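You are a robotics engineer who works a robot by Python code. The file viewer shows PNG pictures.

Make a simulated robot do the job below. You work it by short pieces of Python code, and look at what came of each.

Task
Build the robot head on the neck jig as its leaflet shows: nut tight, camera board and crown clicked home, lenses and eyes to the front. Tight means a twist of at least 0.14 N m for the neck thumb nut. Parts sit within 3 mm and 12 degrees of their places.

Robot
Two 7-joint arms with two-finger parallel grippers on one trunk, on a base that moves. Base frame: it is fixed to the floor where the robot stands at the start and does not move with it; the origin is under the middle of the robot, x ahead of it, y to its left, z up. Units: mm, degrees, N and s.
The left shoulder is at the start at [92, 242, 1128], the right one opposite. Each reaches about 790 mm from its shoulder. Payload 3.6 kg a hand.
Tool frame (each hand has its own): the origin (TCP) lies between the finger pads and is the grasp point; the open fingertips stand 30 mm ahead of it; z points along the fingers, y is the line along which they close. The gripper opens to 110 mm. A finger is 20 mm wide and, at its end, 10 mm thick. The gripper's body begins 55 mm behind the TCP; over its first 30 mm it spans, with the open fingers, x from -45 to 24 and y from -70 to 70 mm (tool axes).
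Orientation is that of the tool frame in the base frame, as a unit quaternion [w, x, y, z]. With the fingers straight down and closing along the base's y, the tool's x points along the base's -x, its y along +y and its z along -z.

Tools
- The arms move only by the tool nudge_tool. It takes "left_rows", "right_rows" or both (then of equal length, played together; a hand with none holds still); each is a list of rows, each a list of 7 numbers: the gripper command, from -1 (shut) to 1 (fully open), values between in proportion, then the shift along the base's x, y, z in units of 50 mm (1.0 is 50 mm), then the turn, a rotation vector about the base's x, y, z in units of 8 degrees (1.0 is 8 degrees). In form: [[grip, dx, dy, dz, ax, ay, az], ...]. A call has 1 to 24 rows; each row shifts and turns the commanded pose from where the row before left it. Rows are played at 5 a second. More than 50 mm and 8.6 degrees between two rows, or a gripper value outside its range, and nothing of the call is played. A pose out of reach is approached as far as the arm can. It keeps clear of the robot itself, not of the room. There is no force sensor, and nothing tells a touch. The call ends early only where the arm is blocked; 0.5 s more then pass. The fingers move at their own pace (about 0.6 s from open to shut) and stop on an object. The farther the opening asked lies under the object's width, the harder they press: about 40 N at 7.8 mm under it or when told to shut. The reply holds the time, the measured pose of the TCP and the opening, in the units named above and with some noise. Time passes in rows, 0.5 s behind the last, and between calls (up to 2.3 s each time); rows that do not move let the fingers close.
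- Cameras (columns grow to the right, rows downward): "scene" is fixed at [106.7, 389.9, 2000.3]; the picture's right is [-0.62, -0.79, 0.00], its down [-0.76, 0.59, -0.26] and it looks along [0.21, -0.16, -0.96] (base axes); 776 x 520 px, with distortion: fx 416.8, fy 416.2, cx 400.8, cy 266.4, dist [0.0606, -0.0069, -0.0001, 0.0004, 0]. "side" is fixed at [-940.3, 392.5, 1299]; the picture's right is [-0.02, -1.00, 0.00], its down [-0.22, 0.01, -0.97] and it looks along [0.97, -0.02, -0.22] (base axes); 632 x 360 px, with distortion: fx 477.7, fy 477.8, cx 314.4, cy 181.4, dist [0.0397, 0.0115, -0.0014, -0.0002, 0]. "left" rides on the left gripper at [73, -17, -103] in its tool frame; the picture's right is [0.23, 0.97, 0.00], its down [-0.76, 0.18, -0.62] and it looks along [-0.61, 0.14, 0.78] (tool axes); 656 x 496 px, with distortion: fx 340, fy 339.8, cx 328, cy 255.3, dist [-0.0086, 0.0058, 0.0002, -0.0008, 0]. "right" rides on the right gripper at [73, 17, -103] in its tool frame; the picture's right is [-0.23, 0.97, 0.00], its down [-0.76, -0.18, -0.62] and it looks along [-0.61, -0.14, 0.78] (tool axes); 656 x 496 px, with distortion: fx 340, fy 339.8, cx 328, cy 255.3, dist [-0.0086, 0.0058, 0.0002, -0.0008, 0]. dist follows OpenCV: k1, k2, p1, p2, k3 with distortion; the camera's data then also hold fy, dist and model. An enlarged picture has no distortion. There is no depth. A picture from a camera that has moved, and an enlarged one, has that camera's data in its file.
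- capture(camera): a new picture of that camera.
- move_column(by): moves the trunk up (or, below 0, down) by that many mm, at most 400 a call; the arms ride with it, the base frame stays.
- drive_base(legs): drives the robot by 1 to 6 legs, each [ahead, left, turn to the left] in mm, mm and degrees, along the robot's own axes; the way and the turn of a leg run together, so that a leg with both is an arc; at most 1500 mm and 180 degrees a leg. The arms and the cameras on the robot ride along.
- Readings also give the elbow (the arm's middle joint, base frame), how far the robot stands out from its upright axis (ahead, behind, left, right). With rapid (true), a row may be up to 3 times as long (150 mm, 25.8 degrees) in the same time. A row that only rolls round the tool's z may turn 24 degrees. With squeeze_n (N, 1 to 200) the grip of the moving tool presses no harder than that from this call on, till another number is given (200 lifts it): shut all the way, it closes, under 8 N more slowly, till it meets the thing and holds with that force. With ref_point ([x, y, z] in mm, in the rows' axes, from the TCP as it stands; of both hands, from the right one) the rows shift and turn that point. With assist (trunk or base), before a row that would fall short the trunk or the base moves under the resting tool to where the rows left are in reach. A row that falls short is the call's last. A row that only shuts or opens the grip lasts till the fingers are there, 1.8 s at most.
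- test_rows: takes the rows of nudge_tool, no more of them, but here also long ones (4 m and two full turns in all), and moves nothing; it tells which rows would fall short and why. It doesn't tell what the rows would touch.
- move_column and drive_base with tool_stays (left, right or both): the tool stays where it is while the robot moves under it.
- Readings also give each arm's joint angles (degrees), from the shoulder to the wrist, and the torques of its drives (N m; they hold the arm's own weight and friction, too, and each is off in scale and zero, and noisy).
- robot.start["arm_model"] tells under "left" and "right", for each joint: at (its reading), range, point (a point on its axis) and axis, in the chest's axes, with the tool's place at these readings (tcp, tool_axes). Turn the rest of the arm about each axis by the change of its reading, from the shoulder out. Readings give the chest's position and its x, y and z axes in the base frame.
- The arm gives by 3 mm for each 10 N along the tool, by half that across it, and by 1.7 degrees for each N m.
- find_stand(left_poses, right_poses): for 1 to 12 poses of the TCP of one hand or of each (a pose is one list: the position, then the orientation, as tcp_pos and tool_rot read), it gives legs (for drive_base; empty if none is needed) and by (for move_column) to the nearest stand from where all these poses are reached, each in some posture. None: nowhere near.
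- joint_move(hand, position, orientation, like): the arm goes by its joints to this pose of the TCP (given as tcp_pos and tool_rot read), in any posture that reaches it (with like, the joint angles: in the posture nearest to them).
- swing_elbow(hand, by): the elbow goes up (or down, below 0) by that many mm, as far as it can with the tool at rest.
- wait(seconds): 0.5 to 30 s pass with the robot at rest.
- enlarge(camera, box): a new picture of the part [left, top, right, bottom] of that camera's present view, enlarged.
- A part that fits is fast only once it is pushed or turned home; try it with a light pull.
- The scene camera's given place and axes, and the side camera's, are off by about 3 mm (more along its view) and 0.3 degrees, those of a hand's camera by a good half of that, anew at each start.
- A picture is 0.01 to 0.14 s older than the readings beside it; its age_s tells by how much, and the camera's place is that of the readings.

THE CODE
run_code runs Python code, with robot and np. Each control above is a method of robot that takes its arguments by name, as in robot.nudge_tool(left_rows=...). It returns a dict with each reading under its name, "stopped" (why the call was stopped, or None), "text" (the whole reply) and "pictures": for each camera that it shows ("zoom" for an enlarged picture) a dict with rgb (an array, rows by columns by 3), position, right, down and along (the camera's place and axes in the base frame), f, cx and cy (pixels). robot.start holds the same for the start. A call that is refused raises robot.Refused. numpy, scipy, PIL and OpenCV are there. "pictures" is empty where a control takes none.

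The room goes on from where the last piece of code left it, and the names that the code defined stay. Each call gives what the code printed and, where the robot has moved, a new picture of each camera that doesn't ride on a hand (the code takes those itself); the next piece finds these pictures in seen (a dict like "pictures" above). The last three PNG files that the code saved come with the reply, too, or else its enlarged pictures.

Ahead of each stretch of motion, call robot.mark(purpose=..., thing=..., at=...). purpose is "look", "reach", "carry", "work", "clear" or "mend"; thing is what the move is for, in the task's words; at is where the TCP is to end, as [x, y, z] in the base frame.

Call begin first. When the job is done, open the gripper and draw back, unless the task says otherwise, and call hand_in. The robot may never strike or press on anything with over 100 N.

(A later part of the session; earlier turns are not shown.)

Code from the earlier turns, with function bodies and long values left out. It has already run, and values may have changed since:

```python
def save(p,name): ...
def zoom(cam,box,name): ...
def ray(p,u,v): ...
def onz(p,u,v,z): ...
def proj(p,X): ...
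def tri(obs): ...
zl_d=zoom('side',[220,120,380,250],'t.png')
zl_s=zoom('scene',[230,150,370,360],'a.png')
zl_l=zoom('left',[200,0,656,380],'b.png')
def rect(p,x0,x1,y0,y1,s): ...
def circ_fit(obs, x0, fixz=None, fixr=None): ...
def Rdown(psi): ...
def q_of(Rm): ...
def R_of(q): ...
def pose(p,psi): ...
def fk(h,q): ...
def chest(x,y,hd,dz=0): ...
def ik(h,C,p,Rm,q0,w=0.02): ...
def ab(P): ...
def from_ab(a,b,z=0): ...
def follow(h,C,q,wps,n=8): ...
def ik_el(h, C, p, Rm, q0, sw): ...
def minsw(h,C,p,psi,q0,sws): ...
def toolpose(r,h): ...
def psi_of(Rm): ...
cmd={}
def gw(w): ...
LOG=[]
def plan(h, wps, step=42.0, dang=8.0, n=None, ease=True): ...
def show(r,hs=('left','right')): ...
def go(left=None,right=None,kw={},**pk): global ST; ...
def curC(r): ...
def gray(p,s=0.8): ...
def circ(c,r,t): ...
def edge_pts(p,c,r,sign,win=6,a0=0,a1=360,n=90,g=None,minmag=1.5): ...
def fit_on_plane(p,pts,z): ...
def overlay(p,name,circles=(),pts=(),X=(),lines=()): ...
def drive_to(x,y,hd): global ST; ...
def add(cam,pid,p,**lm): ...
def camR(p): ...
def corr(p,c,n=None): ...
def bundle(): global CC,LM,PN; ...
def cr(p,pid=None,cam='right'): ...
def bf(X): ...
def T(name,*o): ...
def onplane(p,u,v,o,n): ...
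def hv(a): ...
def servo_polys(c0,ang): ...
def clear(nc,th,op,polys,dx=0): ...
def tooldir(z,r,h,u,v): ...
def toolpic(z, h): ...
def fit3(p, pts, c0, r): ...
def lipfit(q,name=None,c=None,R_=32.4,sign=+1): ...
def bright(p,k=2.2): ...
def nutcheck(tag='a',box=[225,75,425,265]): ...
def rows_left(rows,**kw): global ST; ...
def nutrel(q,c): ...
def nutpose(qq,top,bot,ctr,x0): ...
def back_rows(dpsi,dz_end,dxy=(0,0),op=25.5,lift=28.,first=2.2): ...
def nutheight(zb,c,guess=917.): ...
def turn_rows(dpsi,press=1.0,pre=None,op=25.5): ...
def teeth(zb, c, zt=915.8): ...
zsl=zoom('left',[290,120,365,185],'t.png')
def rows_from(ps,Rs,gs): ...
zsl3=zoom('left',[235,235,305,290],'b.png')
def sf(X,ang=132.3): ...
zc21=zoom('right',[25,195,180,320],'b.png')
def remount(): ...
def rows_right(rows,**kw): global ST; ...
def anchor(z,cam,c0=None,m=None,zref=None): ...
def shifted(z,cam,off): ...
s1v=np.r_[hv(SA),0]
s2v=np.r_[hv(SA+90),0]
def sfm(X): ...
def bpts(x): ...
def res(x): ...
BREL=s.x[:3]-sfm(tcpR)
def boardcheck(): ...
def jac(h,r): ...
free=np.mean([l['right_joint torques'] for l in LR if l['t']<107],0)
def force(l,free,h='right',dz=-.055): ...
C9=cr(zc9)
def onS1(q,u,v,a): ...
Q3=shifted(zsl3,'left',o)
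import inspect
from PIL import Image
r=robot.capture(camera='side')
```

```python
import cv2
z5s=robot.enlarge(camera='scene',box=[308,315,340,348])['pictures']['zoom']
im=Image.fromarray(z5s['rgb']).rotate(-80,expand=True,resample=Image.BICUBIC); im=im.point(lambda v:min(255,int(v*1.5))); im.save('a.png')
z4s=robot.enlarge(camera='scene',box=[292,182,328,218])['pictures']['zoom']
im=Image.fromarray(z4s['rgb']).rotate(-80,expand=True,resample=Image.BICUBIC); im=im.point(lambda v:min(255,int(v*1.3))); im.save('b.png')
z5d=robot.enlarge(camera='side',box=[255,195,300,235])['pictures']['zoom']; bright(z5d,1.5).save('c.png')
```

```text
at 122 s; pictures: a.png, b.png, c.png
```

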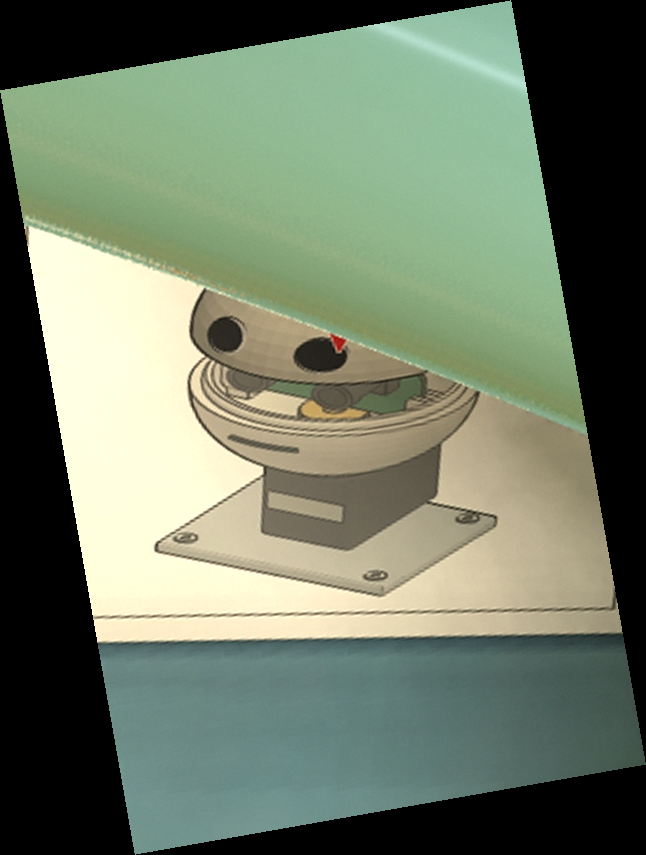

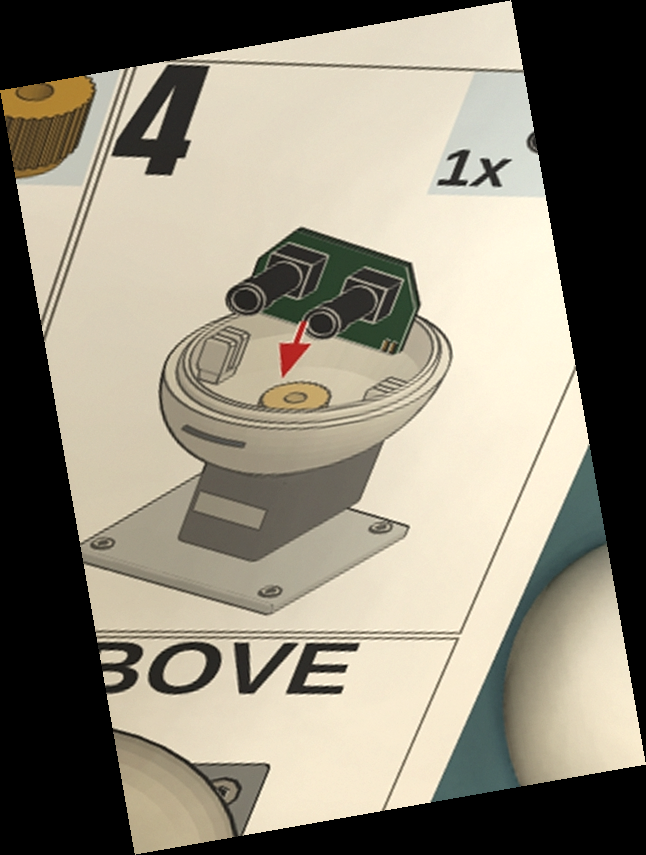

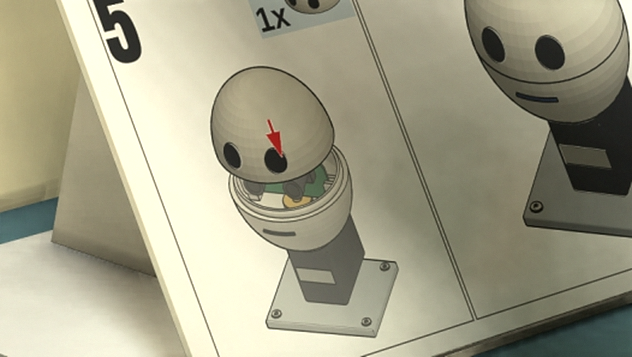

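```python
print({k:np.round(v,1) for k,v in LM.items()} if isinstance(LM,dict) else LM)
# average several enlargements to lessen the grain
acc=np.mean([robot.enlarge(camera='scene',box=[308,315,340,348])['pictures']['zoom']['rgb'].astype(float) for _ in range(6)],0)
im=Image.fromarray(np.clip(acc*1.45,0,255).astype(np.uint8)).rotate(-80,expand=True,resample=Image.BICUBIC)
IM5=np.array(im)
def cropgrid(A,box,k,name,stepg=10):
    from PIL import ImageDraw
    c=Image.fromarray(A).crop(box).resize(((box[2]-box[0])*k,(box[3]-box[1])*k),Image.BICUBIC); d=ImageDraw.Draw(c)
    for x in range((box[0]//stepg+1)*stepg,box[2],stepg):
        X=(x-box[0]+.5)*k; d.line([(X,0),(X,6)],fill=(255,0,0)); 
        if x%(2*stepg)==0: d.text((X-8,7),str(x),fill=(255,0,0))
    for y in range((box[1]//stepg+1)*stepg,box[3],stepg):
        Y=(y-box[1]+.5)*k; d.line([(0,Y),(6,Y)],fill=(255,0,0)); 
        if y%(2*stepg)==0: d.text((8,Y-5),str(y),fill=(255,0,0))
    if name: c.save(name)
    return c
cropgrid(IM5,(180,320,490,490),4,'a.png'); cropgrid(IM5,(145,450,505,610),3,'b.png')
```

```text
{'b1': array([574.9,  72. , 853. ]), 'b2': array([552.7,  49.3, 852.9]), 'b3': array([623. ,  23.9, 853.9]), 'b4': array([600.5,   1.4, 853.2]), 'f1': array([821.9, 111.6, 855.8]), 'f2': array([819. , 102.7, 855.6]), 'kRi': array([586.4,  26.8, 883.7]), 'kRo': array([595.9,  17. , 883.4]), 'nut': array([110.6, 617. , 865.4]), 'p1': array([835.4, 127.6, 886.6]), 'p2': array([820.3,  81.4, 886.6]), 's1': array([519.9, 167.2, 856.7]), 's2': array([485.7, 133.3, 857. ]), 's3': array([528.3,  90.6, 856.7]), 's4': array([562.4, 124.6, 856.8]), 'stud': array([524.1, 128.8, 909.7]), 'sv0': array([115.8, 625.4, 895.8]), 't1': array([600.7,  23.2, 888.7]), 't2': array([573.9,  49.8, 888.6])}
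at 122 s; pictures: a.png, b.png
```

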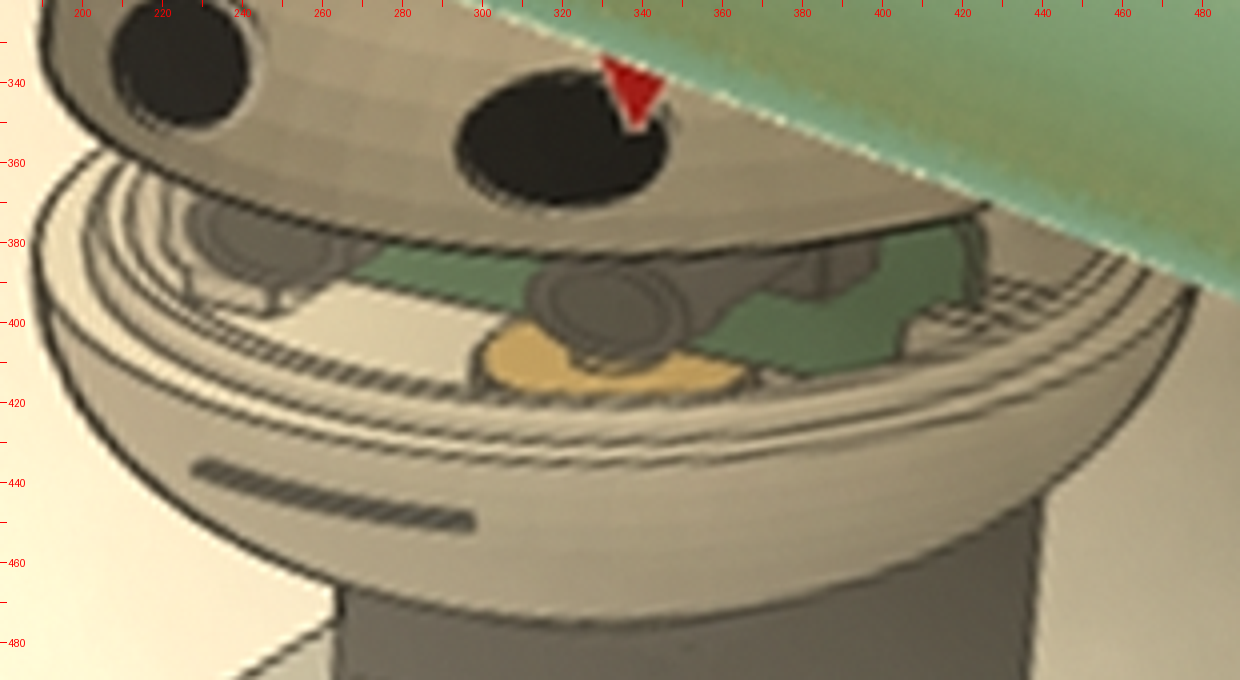

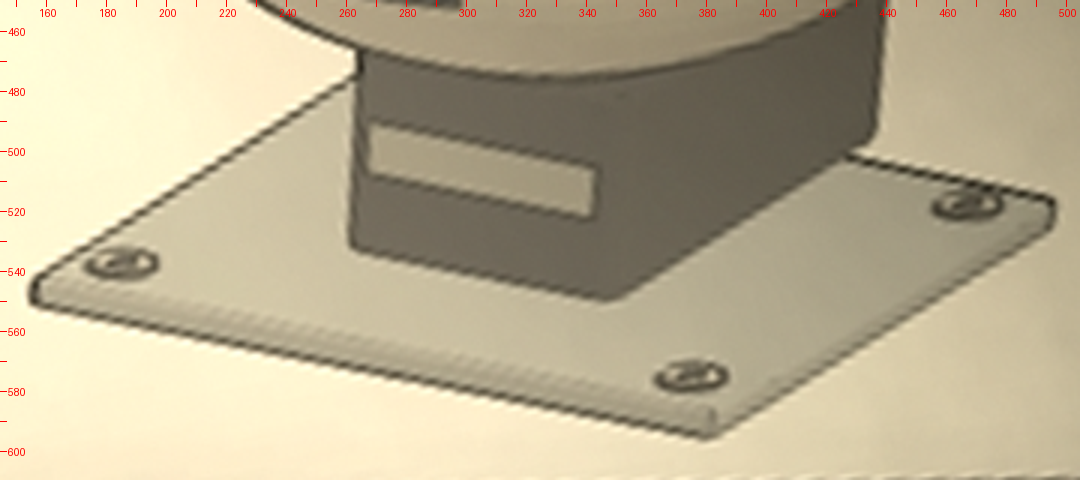

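```python
print('axis',np.round(sfm(np.array([524.2,128.9,0])),2))
b0,_,_=boardcheck()
def leftpic():
    return np.mean([robot.enlarge(camera='left',box=[240,240,305,305])['pictures']['zoom']['rgb'].astype(float) for _ in range(3)],0)
LP_up=leftpic()
robot.mark(purpose='work',thing='camera board: push home till it clicks',at=[524.8,129.5,976.4])
P0=cmd['right']['p'].copy()
r=go(right=[((P0[0],P0[1],967.0),None,-1)],n=5,kw=dict(squeeze_n=2))
print('F',np.round(force(LOG[-1],free),1), 'width',r['right_grip_width'])
b1,z1,z2=boardcheck()
LP_press=leftpic()
Image.fromarray(np.clip(LP_press*2.2,0,255).astype(np.uint8)).save('b.png')
```

```text
axis [-260.76 -472.66    0.  ]
right lip [523.89 129.1  933.56] 109
board centre along -0.01 across -0.16 bottom z 927.10  psi -47.59
t 122.7 stopped None
right tcp [524.1 129.1 977.2] cmd [524.79 129.51 967.  ] psi 312.5/312.6 z [  0.26   0.01 -57.3 ] w 0.2 
   q [104.0, 31.3, -85.6, 107.1, -125.6, 116.6, 100.9] tq [5.85, -2.81, -0.53, 0.36, -0.1, -0.57, 0.02] elbow ab [ 181.8  -222.44 1141.9 ]
F [ -1.    5.  -25.1] width 0.2
right lip [523.54 128.45 934.37] 107
board centre along 0.02 across 0.35 bottom z 920.41  psi -47.71
at 123 s; pictures: scene, side, a.png, b.png
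```

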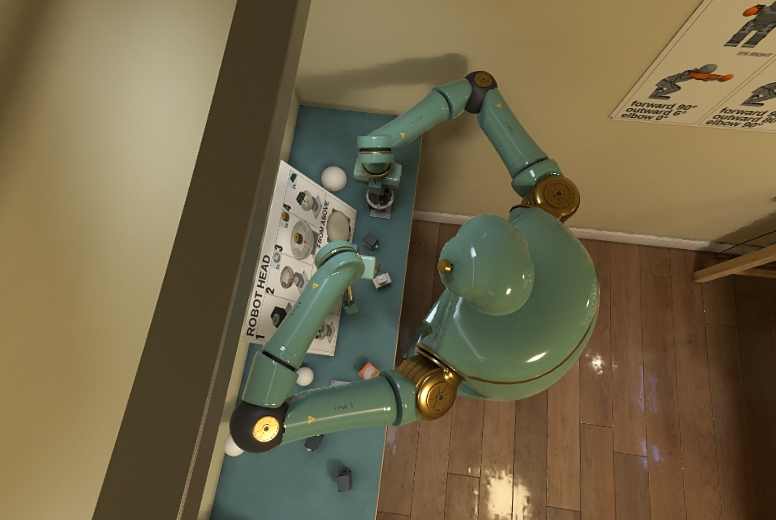

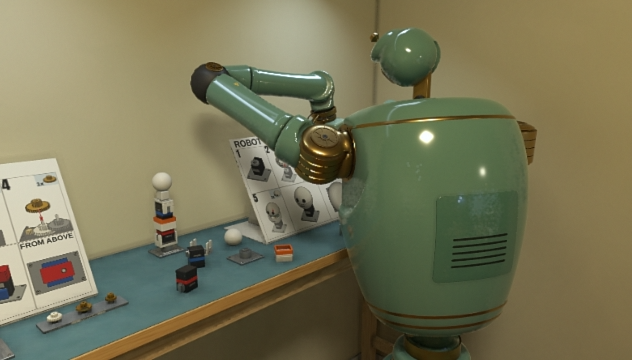

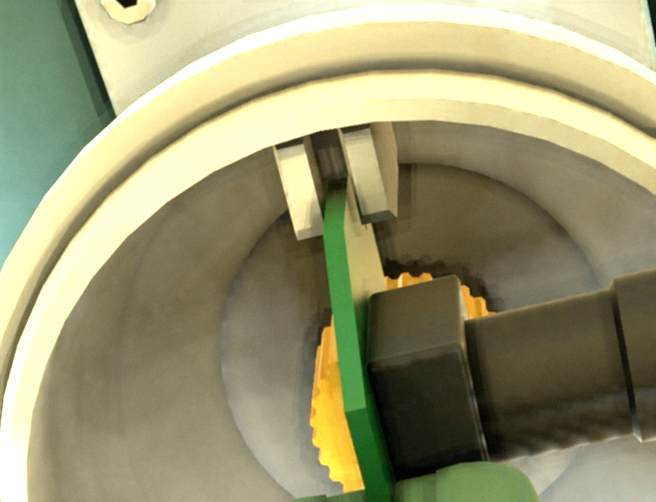

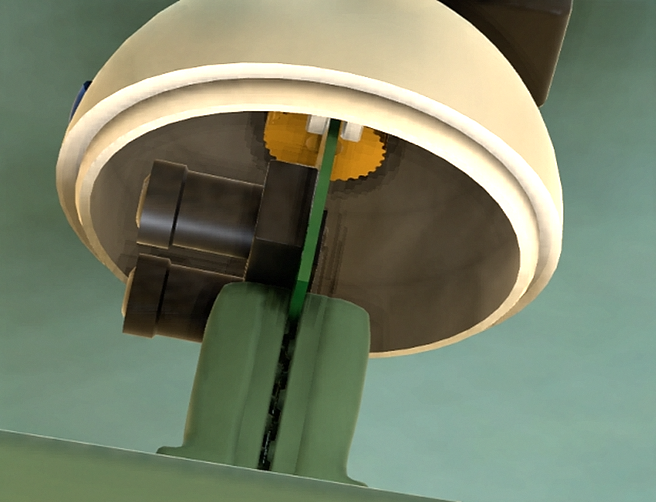

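```python
robot.mark(purpose='work',thing='camera board: light pull to try the click',at=[524.8,129.5,980.5])
r=go(right=[((P0[0],P0[1],980.5),None,-1)],n=4)
print('F',np.round(force(LOG[-1],free),1), 'width',r['right_grip_width'])
b1,z1,z2=boardcheck()
LP_pull=leftpic()
Image.fromarray(np.clip(LP_pull*2.2,0,255).astype(np.uint8)).save('b.png')
```

```text
t 123.9 stopped None
right tcp [525.3 129.  980.2] cmd [524.79 129.51 980.5 ] psi 312.5/312.6 z [  0.12  -0.3  -57.3 ] w 0.2 
   q [104.6, 31.2, -85.4, 107.1, -125.1, 117.2, 100.6] tq [15.78, -1.24, 6.55, -0.41, -0.19, 0.09, -0.01] elbow ab [ 176.14 -227.67 1142.9 ]
F [-0.4  0.7  0.9] width 0.2
right lip [523.55 130.   934.48] 106
board centre along 0.64 across 0.05 bottom z 924.18  psi -47.52
at 124 s; pictures: scene, side, a.png, b.png
```

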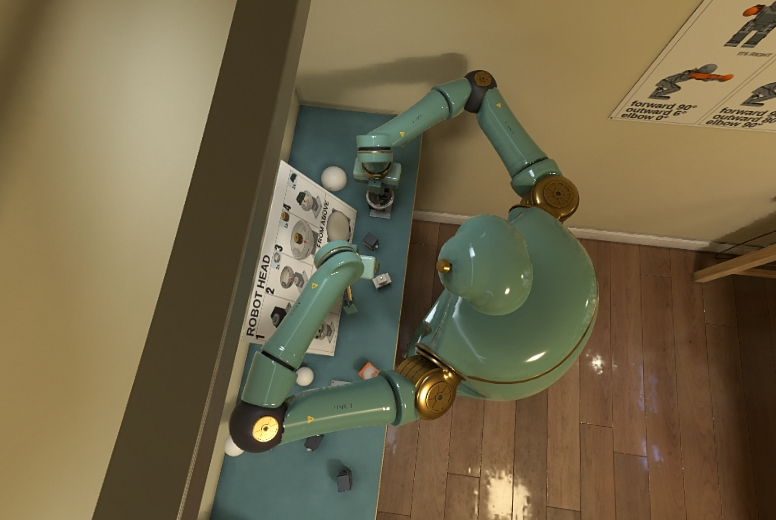

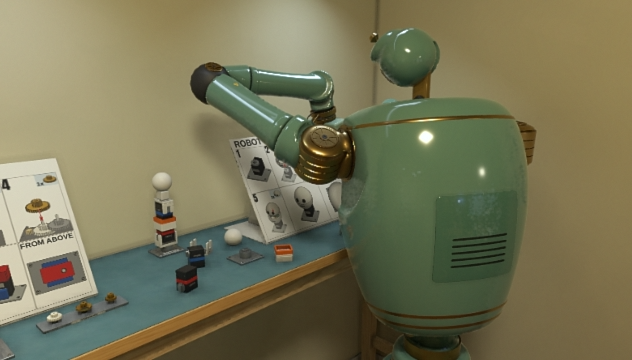

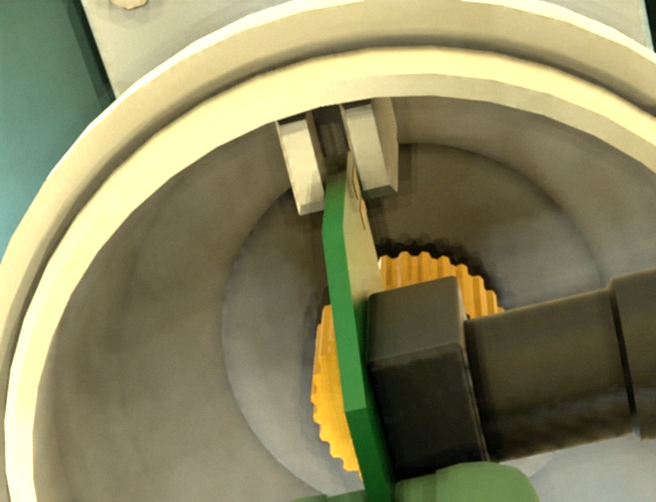

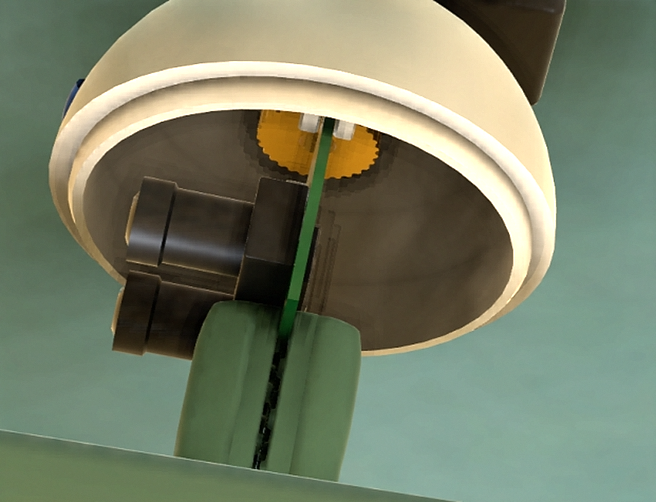

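```python
print([(i,l['right_grip_width']) for i,l in list(enumerate(LOG))[-28:]])
print(LOG[-1]['text'])
acc=np.mean([robot.enlarge(camera='right',box=[300,108,332,140])['pictures']['zoom']['rgb'].astype(float) for _ in range(6)],0)
Image.fromarray(np.clip(255*(acc/255*2.0)**0.7,0,255).astype(np.uint8)).save('a.png')
bright(zsl,2.5).save('b.png'); bright(zsl3,2.5).save('c.png')
```

```text
[(42, 13.6), (43, 9.4), (44, 0.2), (45, 0.2), (46, 0.2), (47, 0.2), (48, 0.2), (49, 0.2), (50, 0.2), (51, 0.2), (52, 0.2), (53, 0.2), (54, 0.2), (55, 0.2), (56, 0.2), (57, 0.2), (58, 0.2), (59, 0.2), (60, 0.2), (61, 0.2), (62, 0.2), (63, 0.2), (64, 0.2), (65, 0.2), (66, 0.2), (67, 0.2), (68, 0.2), (69, 0.2)]
t: 123.9
left_tcp_pos: [367.9, 317.8, 1072.5]
left_tool_rot: [0.123, 0.377, 0.917, -0.051]
left_grip_width: 89.8
left_joint angles: [139.5, 45.1, -102.0, 132.0, 137.9, -83.5, 47.1]
left_joint torques: [8.91, -2.0, 5.12, -3.47, -0.17, 0.05, 0.01]
left_elbow: [193.2, 605.2, 1273.1]
right_tcp_pos: [525.3, 129.0, 980.2]
right_tool_rot: [0.002, 0.915, -0.403, 0.002]
right_grip_width: 0.2
right_joint angles: [104.6, 31.2, -85.4, 107.1, -125.1, 117.2, 100.6]
right_joint torques: [15.78, -1.24, 6.55, -0.41, -0.19, 0.09, -0.01]
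right_elbow: [502.2, -158.0, 1142.9]
right joints allow a turn about the tool's z of: [90.0, -280.0]
trunk travel left (down, up): [-243.0, 520.0]
robot x, y, heading: [41.9, 103.7, 16.1]
stands out: [532.0, 323.0, 510.0, 439.0]
chest position: [112.6, 121.5, 1130.3]
chest axes: [[0.9402, 0.2738, -0.2028], [-0.2796, 0.9601, 0.0], [0.1947, 0.0567, 0.9792]]
at 124 s; pictures: a.png, b.png, c.png
```

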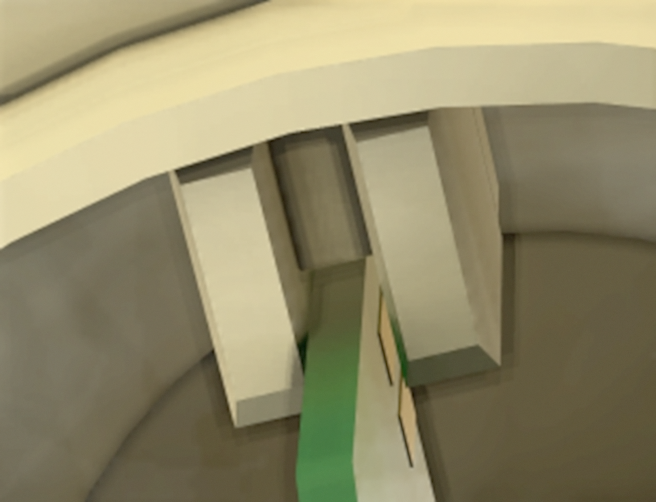

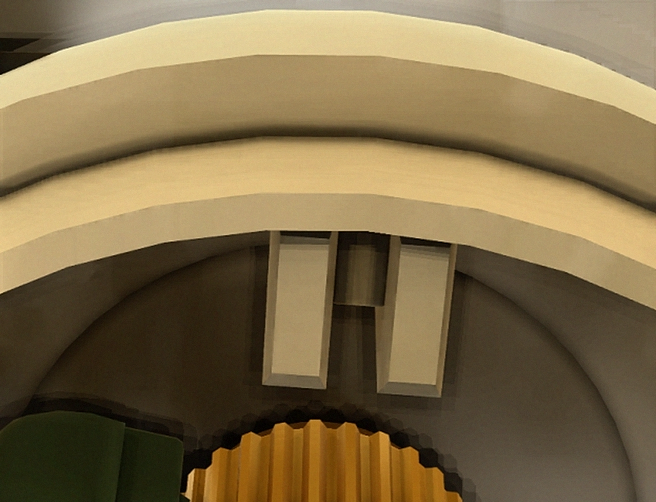

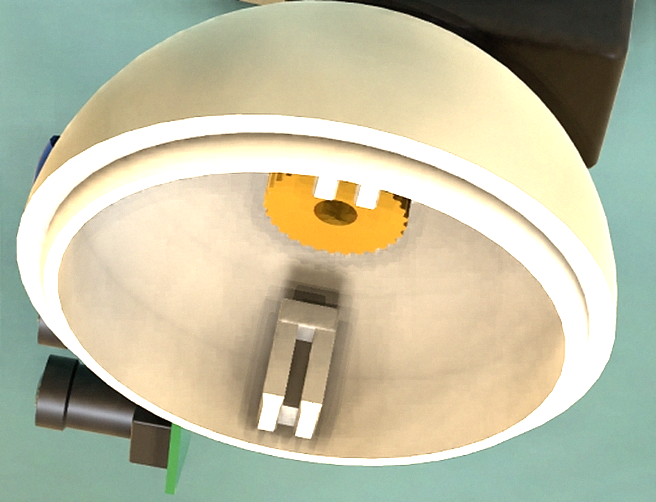

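```python
robot.mark(purpose='work',thing='camera board: push home till it clicks',at=[524.8,129.5,976.4])
rows=[[-1,0,0,-4.5/50,0,0,0],[-1,0,0,-5/50,0,0,0],[-1,0,0,-4/50,0,0,0],[-1,0,0,0,0,0,0],[-1,0,0,0,0,0,0],[-1,0,0,4.5/50,0,0,0],[-1,0,0,4.2/50,0,0,0]]
r=rows_right(rows,squeeze_n=200)
print('F',np.round(force(LOG[-1],free),1))
b1,z1,z2=boardcheck()
LP_seat=leftpic()
robot.mark(purpose='clear',thing='camera board: let go',at=[524.8,129.5,977.5])
r=rows_right([[gw(6),0,0,0.4/50,0,0,0],[gw(14),0,0,1.4/50,0,0,0]])
print('F',np.round(force(LOG[-1],free),1))
LP_rel=leftpic()
Image.fromarray(np.clip(LP_seat*2.2,0,255).astype(np.uint8)).save('a.png')
Image.fromarray(np.clip(LP_rel*2.2,0,255).astype(np.uint8)).save('b.png')
zrel=robot.enlarge(camera='right',box=[270,98,390,200])['pictures']['zoom']; bright(zrel,2.4).save('c.png')
```

```text
t 125.4 stopped None
right tcp [524.5 128.2 976.3] cmd [524.79 129.51 975.7 ] psi 312.5/312.6 z [  0.01  -0.26 -57.3 ] w 0.2 
   q [104.2, 31.3, -85.5, 107.1, -125.3, 116.8, 100.8] tq [14.47, -1.05, 5.28, -0.96, -0.31, -0.01, -0.05] elbow ab [ 178.72 -224.87 1140.4 ]
F [ 0.2  0.7 -3. ]
right lip [523.77 129.77 934.22] 107
board centre along 0.48 across -0.04 bottom z 920.12  psi -47.61
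t 126.7 stopped None
right tcp [524.7 128.8 977.3] cmd [524.79 129.51 977.5 ] psi 312.5/312.6 z [  0.01  -0.26 -57.3 ] w 13.8 
   q [104.3, 31.2, -85.5, 107.0, -125.2, 116.9, 100.7] tq [15.49, -0.89, 6.24, -0.59, -0.24, 0.24, -0.02] elbow ab [ 178.66 -224.52 1142.1 ]
F [-0.2 -0.4  0.4]
at 127 s; pictures: scene, side, a.png, b.png, c.png
```

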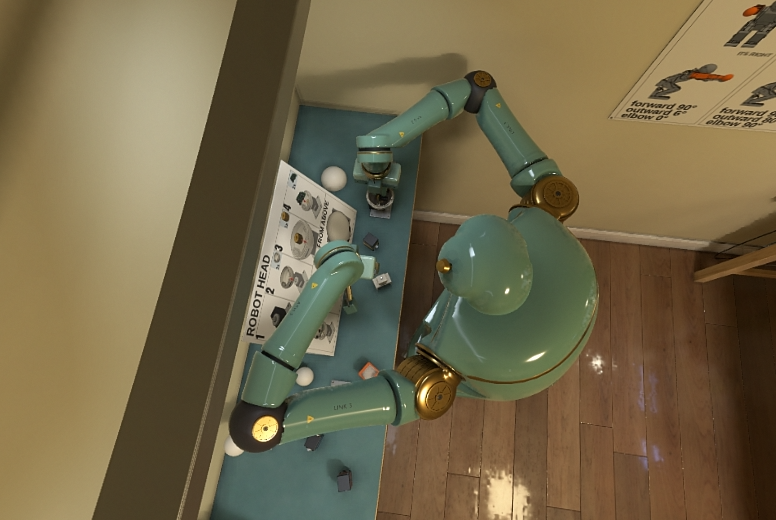

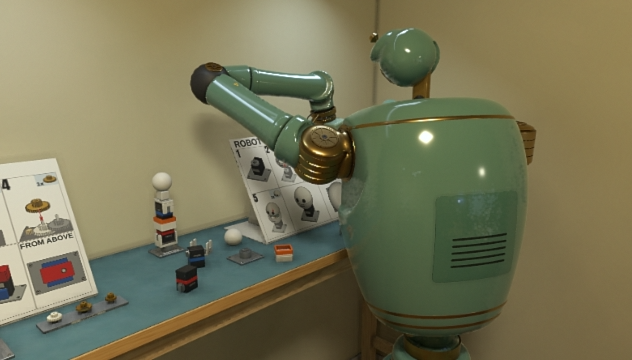

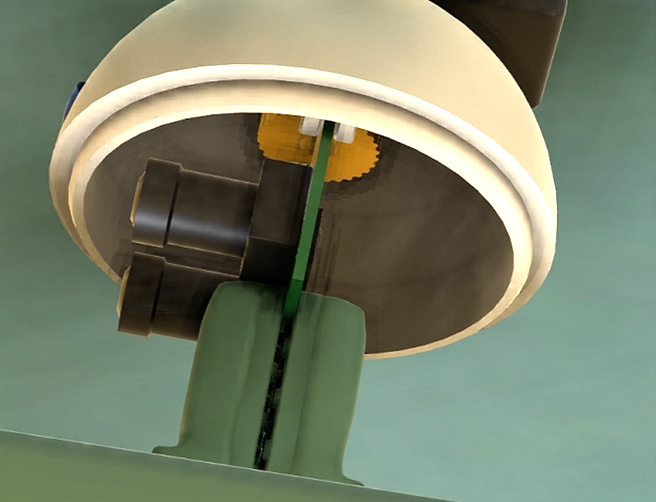

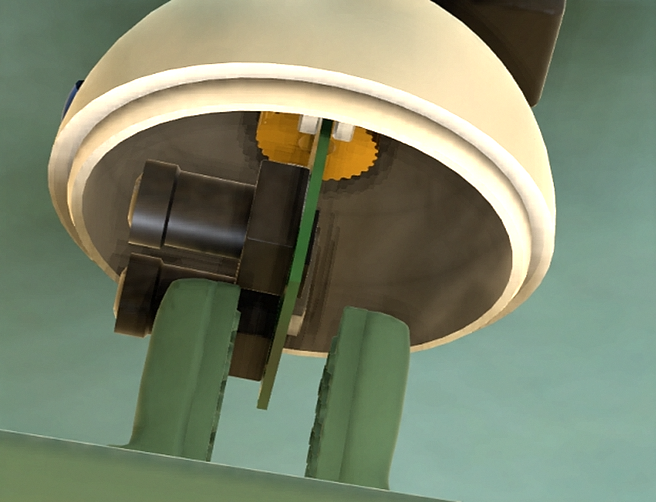

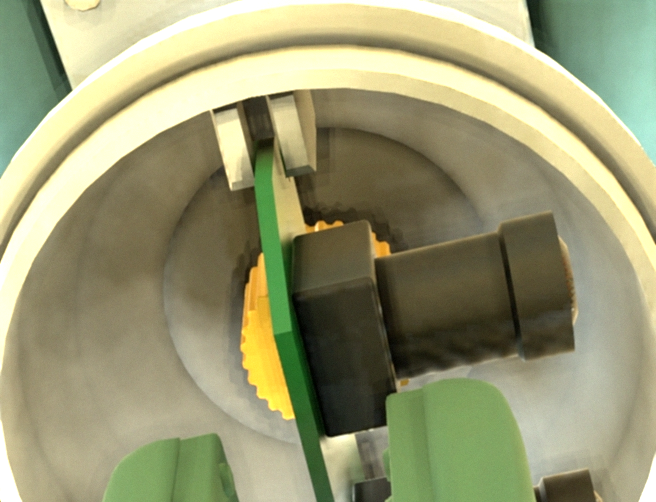

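```python
def shift_of(A,B,box,mask=None,rad=30):
    a=cv2.GaussianBlur(np.sqrt(A.astype(np.float32).mean(2)),(0,0),1.2); b=cv2.GaussianBlur(np.sqrt(B.astype(np.float32).mean(2)),(0,0),1.2)
    x0,y0,x1,y1=box; T=a[y0:y1,x0:x1]
    X0,Y0=max(x0-rad,0),max(y0-rad,0); S=b[Y0:y1+rad,X0:x1+rad]
    m=cv2.matchTemplate(S,T,cv2.TM_CCOEFF_NORMED); iy,ix=np.unravel_index(m.argmax(),m.shape)
    def sub(v): return 0.5*(v[0]-v[2])/(v[0]-2*v[1]+v[2])
    dx=sub(m[iy,ix-1:ix+2]) if 0<ix<m.shape[1]-1 else 0; dy=sub(m[iy-1:iy+2,ix]) if 0<iy<m.shape[0]-1 else 0
    return np.array([X0+ix+dx-x0,Y0+iy+dy-y0]),m.max()
def leftrel(A,B):
    ref=(shift_of(A,B,(40,60,140,200))[0]+shift_of(A,B,(440,80,570,250))[0])/2
    out={}
    for n,bx in (('lens tip',(125,152,200,245)),('block',(240,152,312,215)),('posts',(295,112,358,146))):
        s,c=shift_of(A,B,bx); out[n]=np.round(s-ref,2); print(n,out[n],round(float(c),3))
    return out
leftrel(LP_seat,LP_rel)
z1b=robot.enlarge(camera='right',box=[285,98,345,185])['pictures']['zoom']
A,B=z1['rgb'],z1b['rgb']
for n,bx in (('lip',(150,40,560,125)),('post',(270,135,325,245)),('block',(362,268,470,365)),('corner',(325,380,380,440)),('barrel',(590,262,650,330))):
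    print(n,*shift_of(A,B,bx))
bright(z1,2.4).save('a.png'); bright(z1b,2.4).save('b.png')
```

```text
lens tip [-1.81  2.89] 0.985
block [-1.64  3.27] 0.956
posts [-0.71  0.02] 0.995
lip [ 4.86 -9.8 ] 0.9940168
post [ 3.53 -9.77] 0.9843895
block [  3.85 -12.94] 0.8341622
corner [  5.3  -20.21] 0.99693716
barrel [  4.73 -17.6 ] 0.99218047
at 127 s; pictures: a.png, b.png
```

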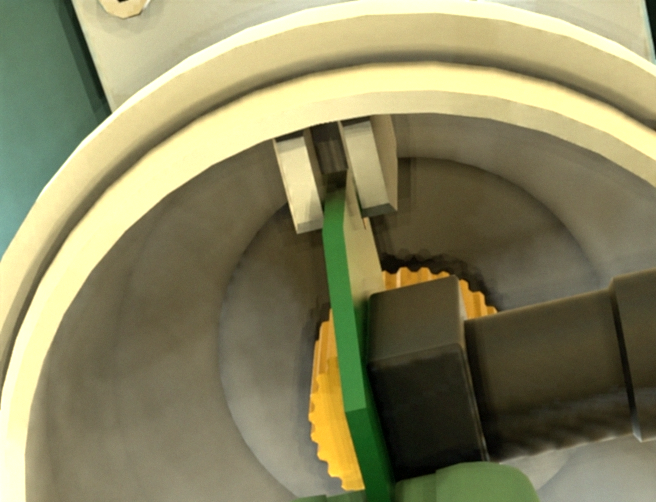

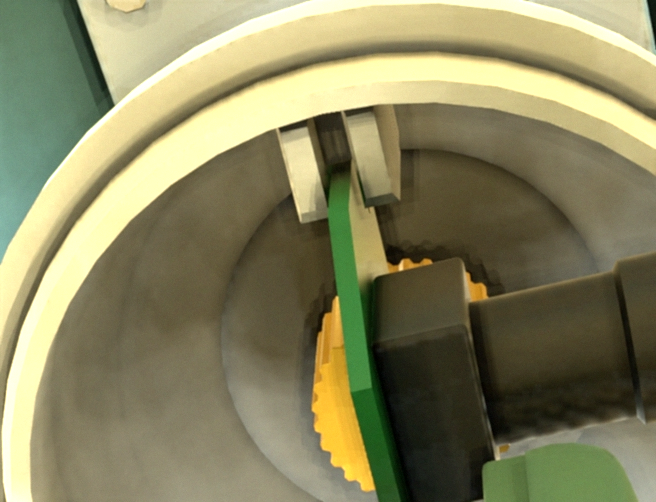

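```python
S2=np.array([s2v[0],s2v[1],0.]); S1=np.array([s1v[0],s1v[1],0.]); print(S1,S2)
Pt=cmd['right']['p']+S2*11.0-S1*0.4; Pt[2]=968.5
robot.mark(purpose='reach',thing='camera board: light pull to try the click',at=[float(x) for x in Pt])
d=(Pt-cmd['right']['p'])/50; g=gw(36)
rows=[[g,0,0,0.6/50,0,0,0],[g,d[0]*.5,d[1]*.5,0,0,0,0],[g,d[0]*.5,d[1]*.5,-0.6/50,0,0,0],[g,0,0,d[2]*.5,0,0,0],[g,0,0,d[2]*.5,0,0,0]]
r=rows_right(rows)
print('F',np.round(force(LOG[-1],free),1))
LP_t0=leftpic(); leftrel(LP_rel,LP_t0)
Image.fromarray(np.clip(LP_t0*2.2,0,255).astype(np.uint8)).save('a.png')
zz=robot.enlarge(camera='right',box=[220,80,410,240])['pictures']['zoom']; bright(zz,2.2).save('b.png')
```

```text
[-0.68  0.73  0.  ] [-0.73 -0.68  0.  ]
t 128.4 stopped None
right tcp [517.6 120.5 970.1] cmd [516.98 121.75 968.5 ] psi 312.5/312.6 z [  0.01  -0.26 -57.3 ] w 35.8 
   q [103.1, 32.9, -85.5, 110.0, -125.8, 116.3, 102.3] tq [14.88, -0.44, 6.26, -0.29, -0.21, 0.16, -0.04] elbow ab [ 180.78 -229.99 1136.1 ]
F [-0.3  0.1 -0.4]
lens tip [-0.42  0.07] 0.805
block [-0.32  0.31] 0.993
posts [-0.26  0.32] 0.995
at 128 s; pictures: scene, side, a.png, b.png
```

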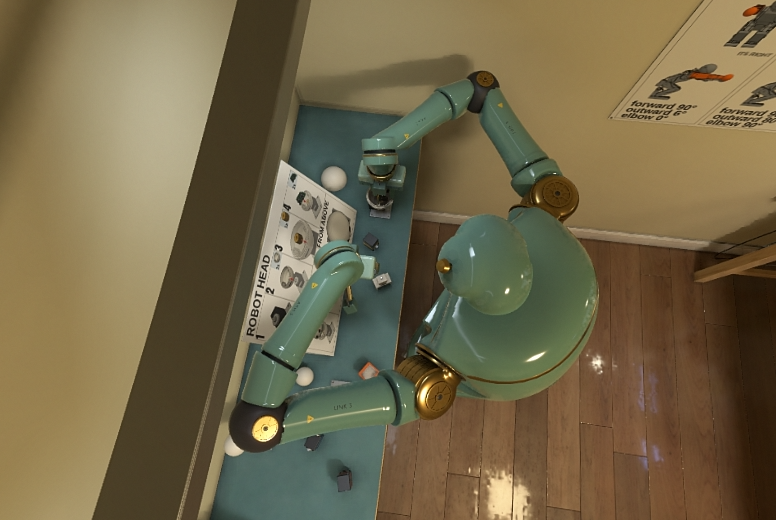

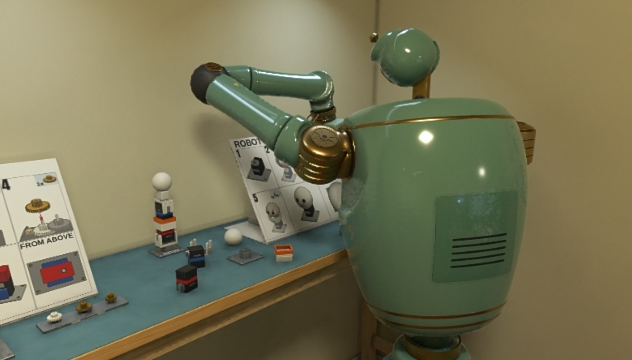

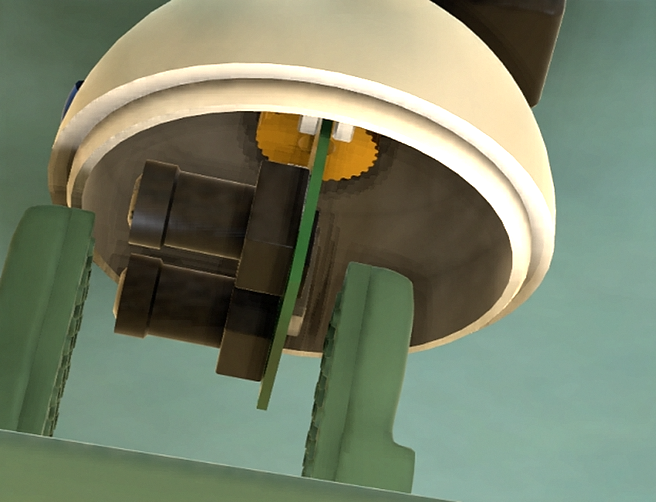

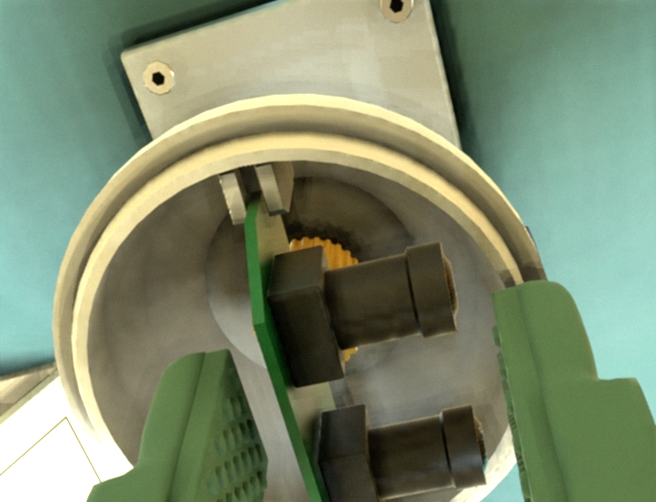

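```python
robot.mark(purpose='work',thing='camera board: light pull to try the click',at=[float(Pt[0]),float(Pt[1]),972.5])
r=rows_right([[-1,0,0,0,0,0,0]],squeeze_n=2)
print('F',np.round(force(LOG[-1],free),1))
LP_t1=leftpic(); leftrel(LP_rel,LP_t1)
Image.fromarray(np.clip(LP_t1*2.2,0,255).astype(np.uint8)).save('a.png')
zz=robot.enlarge(camera='right',box=[220,80,410,240])['pictures']['zoom']; bright(zz,2.2).save('b.png')
```

```text
t 129.6 stopped None
right tcp [517.2 120.1 970. ] cmd [516.98 121.75 968.5 ] psi 312.4/312.6 z [ -0.29  -0.37 -57.3 ] w 24.4 
   q [103.2, 32.7, -85.6, 109.8, -125.7, 116.5, 102.2] tq [15.13, -1.24, 6.42, -0.67, -0.45, -0.42, 0.0] elbow ab [ 183.92 -233.64 1134.7 ]
F [ 0.6  2.8 -1.4]
lens tip [ 0.88 -0.18] 0.697
block [0.21 0.18] 0.982
posts [0.25 0.2 ] 0.994
at 130 s; pictures: scene, side, a.png, b.png
```

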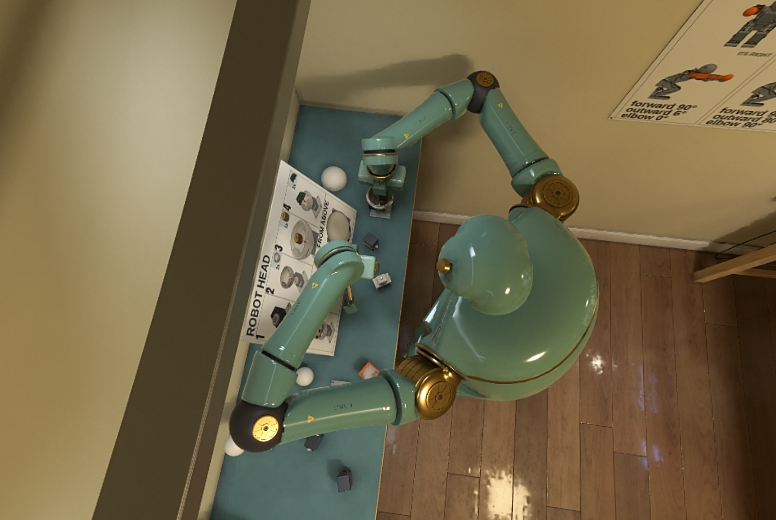

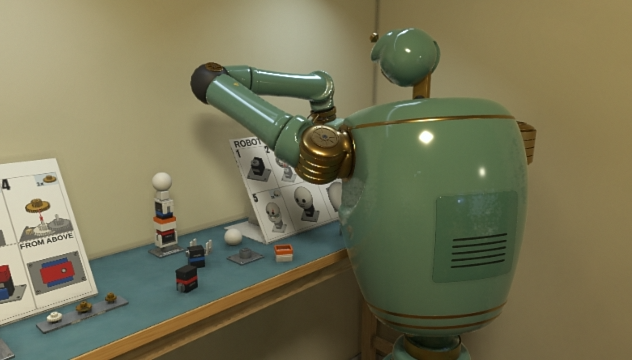

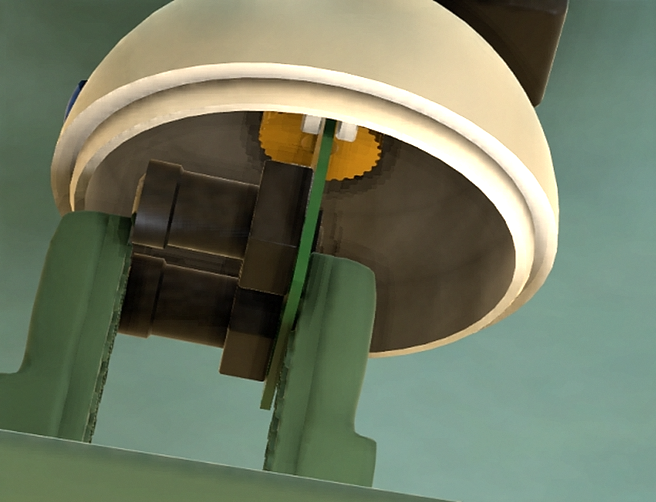

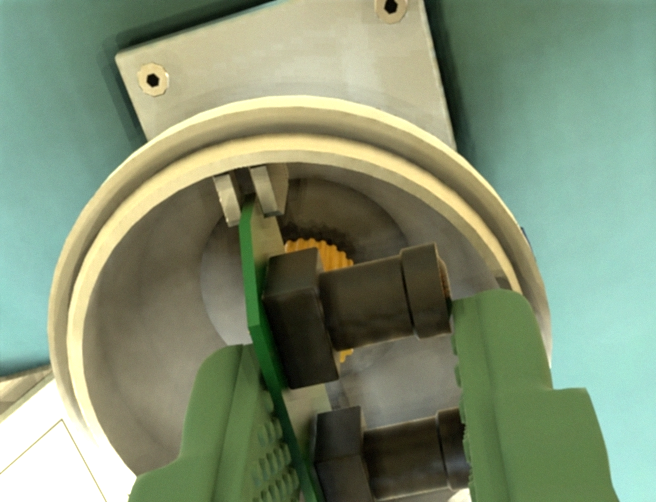

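```python
r=rows_right([[-1,0,0,1.3/50,0,0,0]]*3)
print('F',np.round(force(LOG[-1],free),1))
LP_t2=leftpic(); leftrel(LP_rel,LP_t2)
Image.fromarray(np.clip(LP_t2*2.2,0,255).astype(np.uint8)).save('a.png')
zz=robot.enlarge(camera='right',box=[220,80,410,240])['pictures']['zoom']; bright(zz,2.2).save('b.png')
```

```text
t 130.4 stopped None
right tcp [517.3 120.1 970.6] cmd [516.98 121.75 972.4 ] psi 312.4/312.6 z [ -0.29  -0.37 -57.3 ] w 24.5 
   q [103.3, 32.9, -85.5, 110.0, -125.5, 116.5, 102.2] tq [16.94, -0.08, 8.22, -0.58, -0.59, -0.26, -0.02] elbow ab [ 186.19 -233.1  1137.  ]
F [1.2 1.4 4.5]
lens tip [0.35 0.13] 0.737
block [0.23 0.18] 0.987
posts [0.1  0.28] 0.995
at 130 s; pictures: scene, side, a.png, b.png
```

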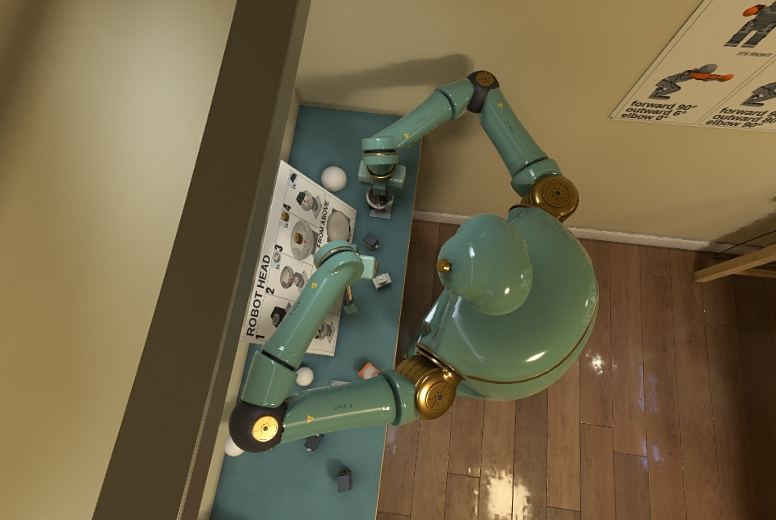

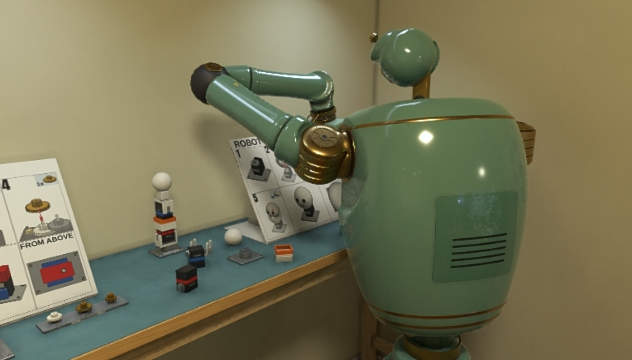

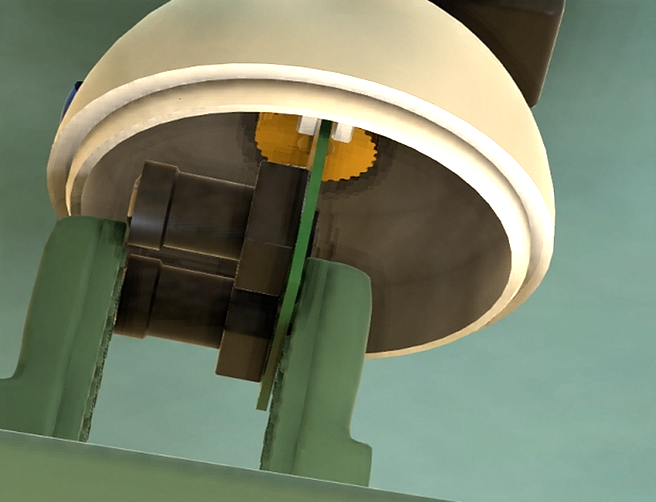

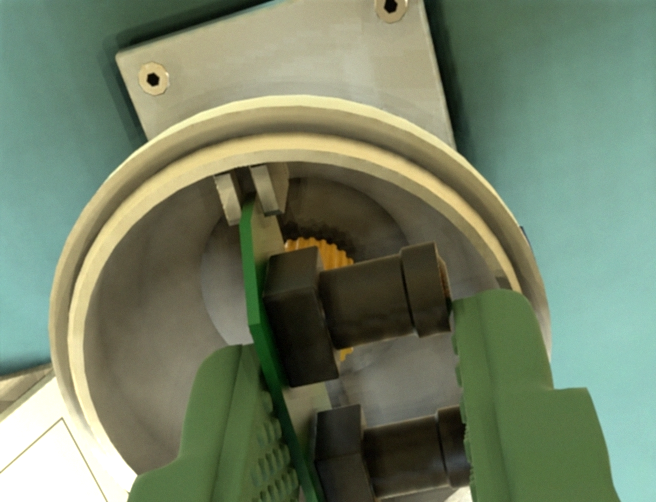

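```python
LP_t3=leftpic(); leftrel(LP_rel,LP_t3)
PRn=robot.capture(camera='right')['pictures']['right']; save(PRn,'a.png')
zcn=robot.enlarge(camera='right',box=[0,0,200,160])['pictures']['zoom']; save(zcn,'b.png')
zcs=robot.enlarge(camera='scene',box=[312,158,356,198])['pictures']['zoom']; save(zcs,'c.png')
print(list(CC.keys()) if isinstance(CC,dict) else type(CC))
```

```text
lens tip [0.34 0.12] 0.738
block [0.24 0.19] 0.987
posts [0.09 0.28] 0.995
['scene', 'side', 'left', 'right']
at 130 s; pictures: a.png, b.png, c.png
```

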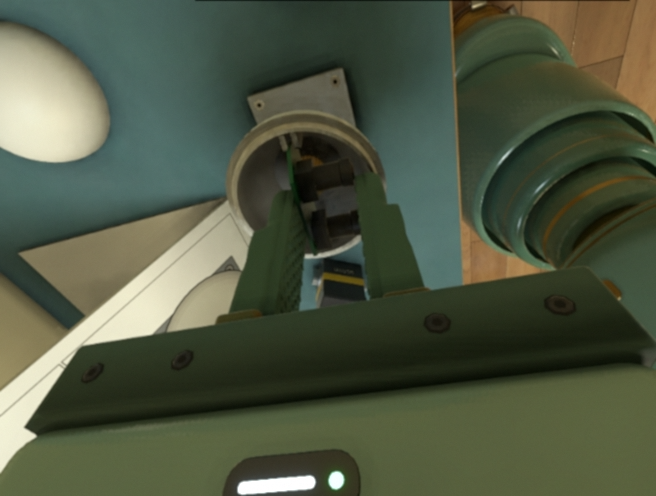

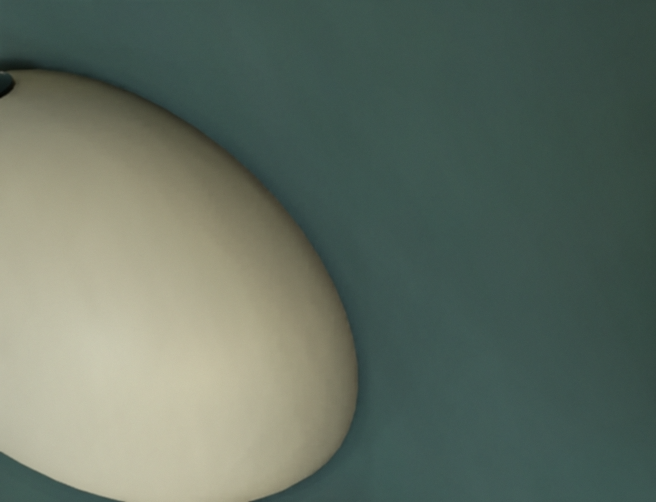

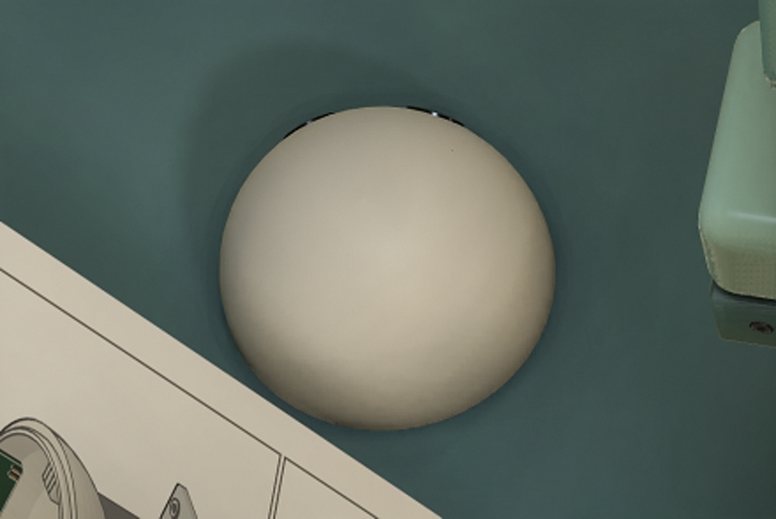

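```python
from scipy.optimize import least_squares
zl_=robot.enlarge(camera='right',box=[205,75,415,290])['pictures']['zoom']
off=anchor(zl_,'right'); print('off',off)
zcn=robot.enlarge(camera='right',box=[0,0,230,180])['pictures']['zoom']
Qn=shifted(zcn,'right',np.array([off[0]-524.2,off[1]-128.9,off[2]]))
def sil(p,seed=None):
    a=cv2.GaussianBlur(p['rgb'].astype(np.float32),(0,0),1.0)
    m=((a[...,0]/(a[...,1]+1e-3))>0.88).astype(np.uint8)&(a.mean(2)>45).astype(np.uint8)
    m=cv2.morphologyEx(m,cv2.MORPH_OPEN,np.ones((5,5),np.uint8))
    n,lab=cv2.connectedComponents(m); uv=proj(p,[683,187,880])[0] if seed is None else seed
    k=lab[int(np.clip(uv[1],0,m.shape[0]-1)),int(np.clip(uv[0],0,m.shape[1]-1))]
    c=max(cv2.findContours((lab==k).astype(np.uint8),cv2.RETR_EXTERNAL,cv2.CHAIN_APPROX_NONE)[0],key=len)[:,0].astype(float)
    ok=(c[:,0]>3)&(c[:,1]>3)&(c[:,0]<m.shape[1]-4)&(c[:,1]<m.shape[0]-4)
    return c[ok][::6]
def dome_d(p,pts,c,R,H):
    out=[]
    for u,v in pts:
        o,d=ray(p,u,v); o=(o-c)*[1,1,R/H]; d=d*[1,1,R/H]; d/=np.linalg.norm(d)
        t=-o@d; X=o+t*d
        if X[2]>=0: out.append(np.linalg.norm(X)-R)
        else:
            X=o-d*o[2]/d[2]; out.append((np.hypot(X[0],X[1])-R)*abs(d[2])**0.7)
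    return np.array(out)
views={'now':Qn,'c21':cr(zc21,'R20'),'c9':C9,'R3':Q3}
S={}
for k,p in views.items():
    S[k]=sil(p); print(k,np.round(p['position']),len(S[k]))
    f=least_squares(lambda x:dome_d(p,S[k],np.array([x[0],x[1],851.7]),x[2],x[2]),[683,187,38.5],loss='soft_l1',f_scale=.3); print('  ',np.round(f.x,2),np.round(np.median(np.abs(f.fun)),2))
f=least_squares(lambda x:np.concatenate([dome_d(p,S[k],x[:3],x[3],x[4]) for k,p in views.items()]),[683,187,851.7,38.5,38.5],loss='soft_l1',f_scale=.3); print('all',np.round(f.x,2),np.round(np.median(np.abs(f.fun)),2))
W=np.concatenate([cv2.resize(views[k]['rgb'],(656,502)) for k in ('c21','c9')],1); Image.fromarray(W).save('a.png')
W=np.concatenate([cv2.resize(views[k]['rgb'],(656,502)) for k in ('now','R3')],1); Image.fromarray(W).save('b.png')
```

```text
right lip [524.39 129.89 933.74] 98
off [524.39 129.89  -0.36]
now [ 555.   55. 1076.] 129
   [680.36 186.7   38.19] 0.1
c21 [ 628.  -26. 1042.] 213
   [680.26 186.41  38.05] 0.13
c9 [ 681.  -75. 1212.] 0
numpy/_core/fromnumeric.py:3860: RuntimeWarning: Mean of empty slice.
  return _methods._mean(a, axis=axis, dtype=dtype,
numpy/_core/_methods.py:144: RuntimeWarning: invalid value encountered in scalar divide
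  ret = ret.dtype.type(ret / rcount)
   [683.  187.   38.5] nan
R3 [-235.  244. 1152.] 239
   [371.79  98.67 350.39] 24.15
all [666.64 179.13 836.39   0.    98.5 ] 0.0
at 130 s; pictures: a.png, b.png
```

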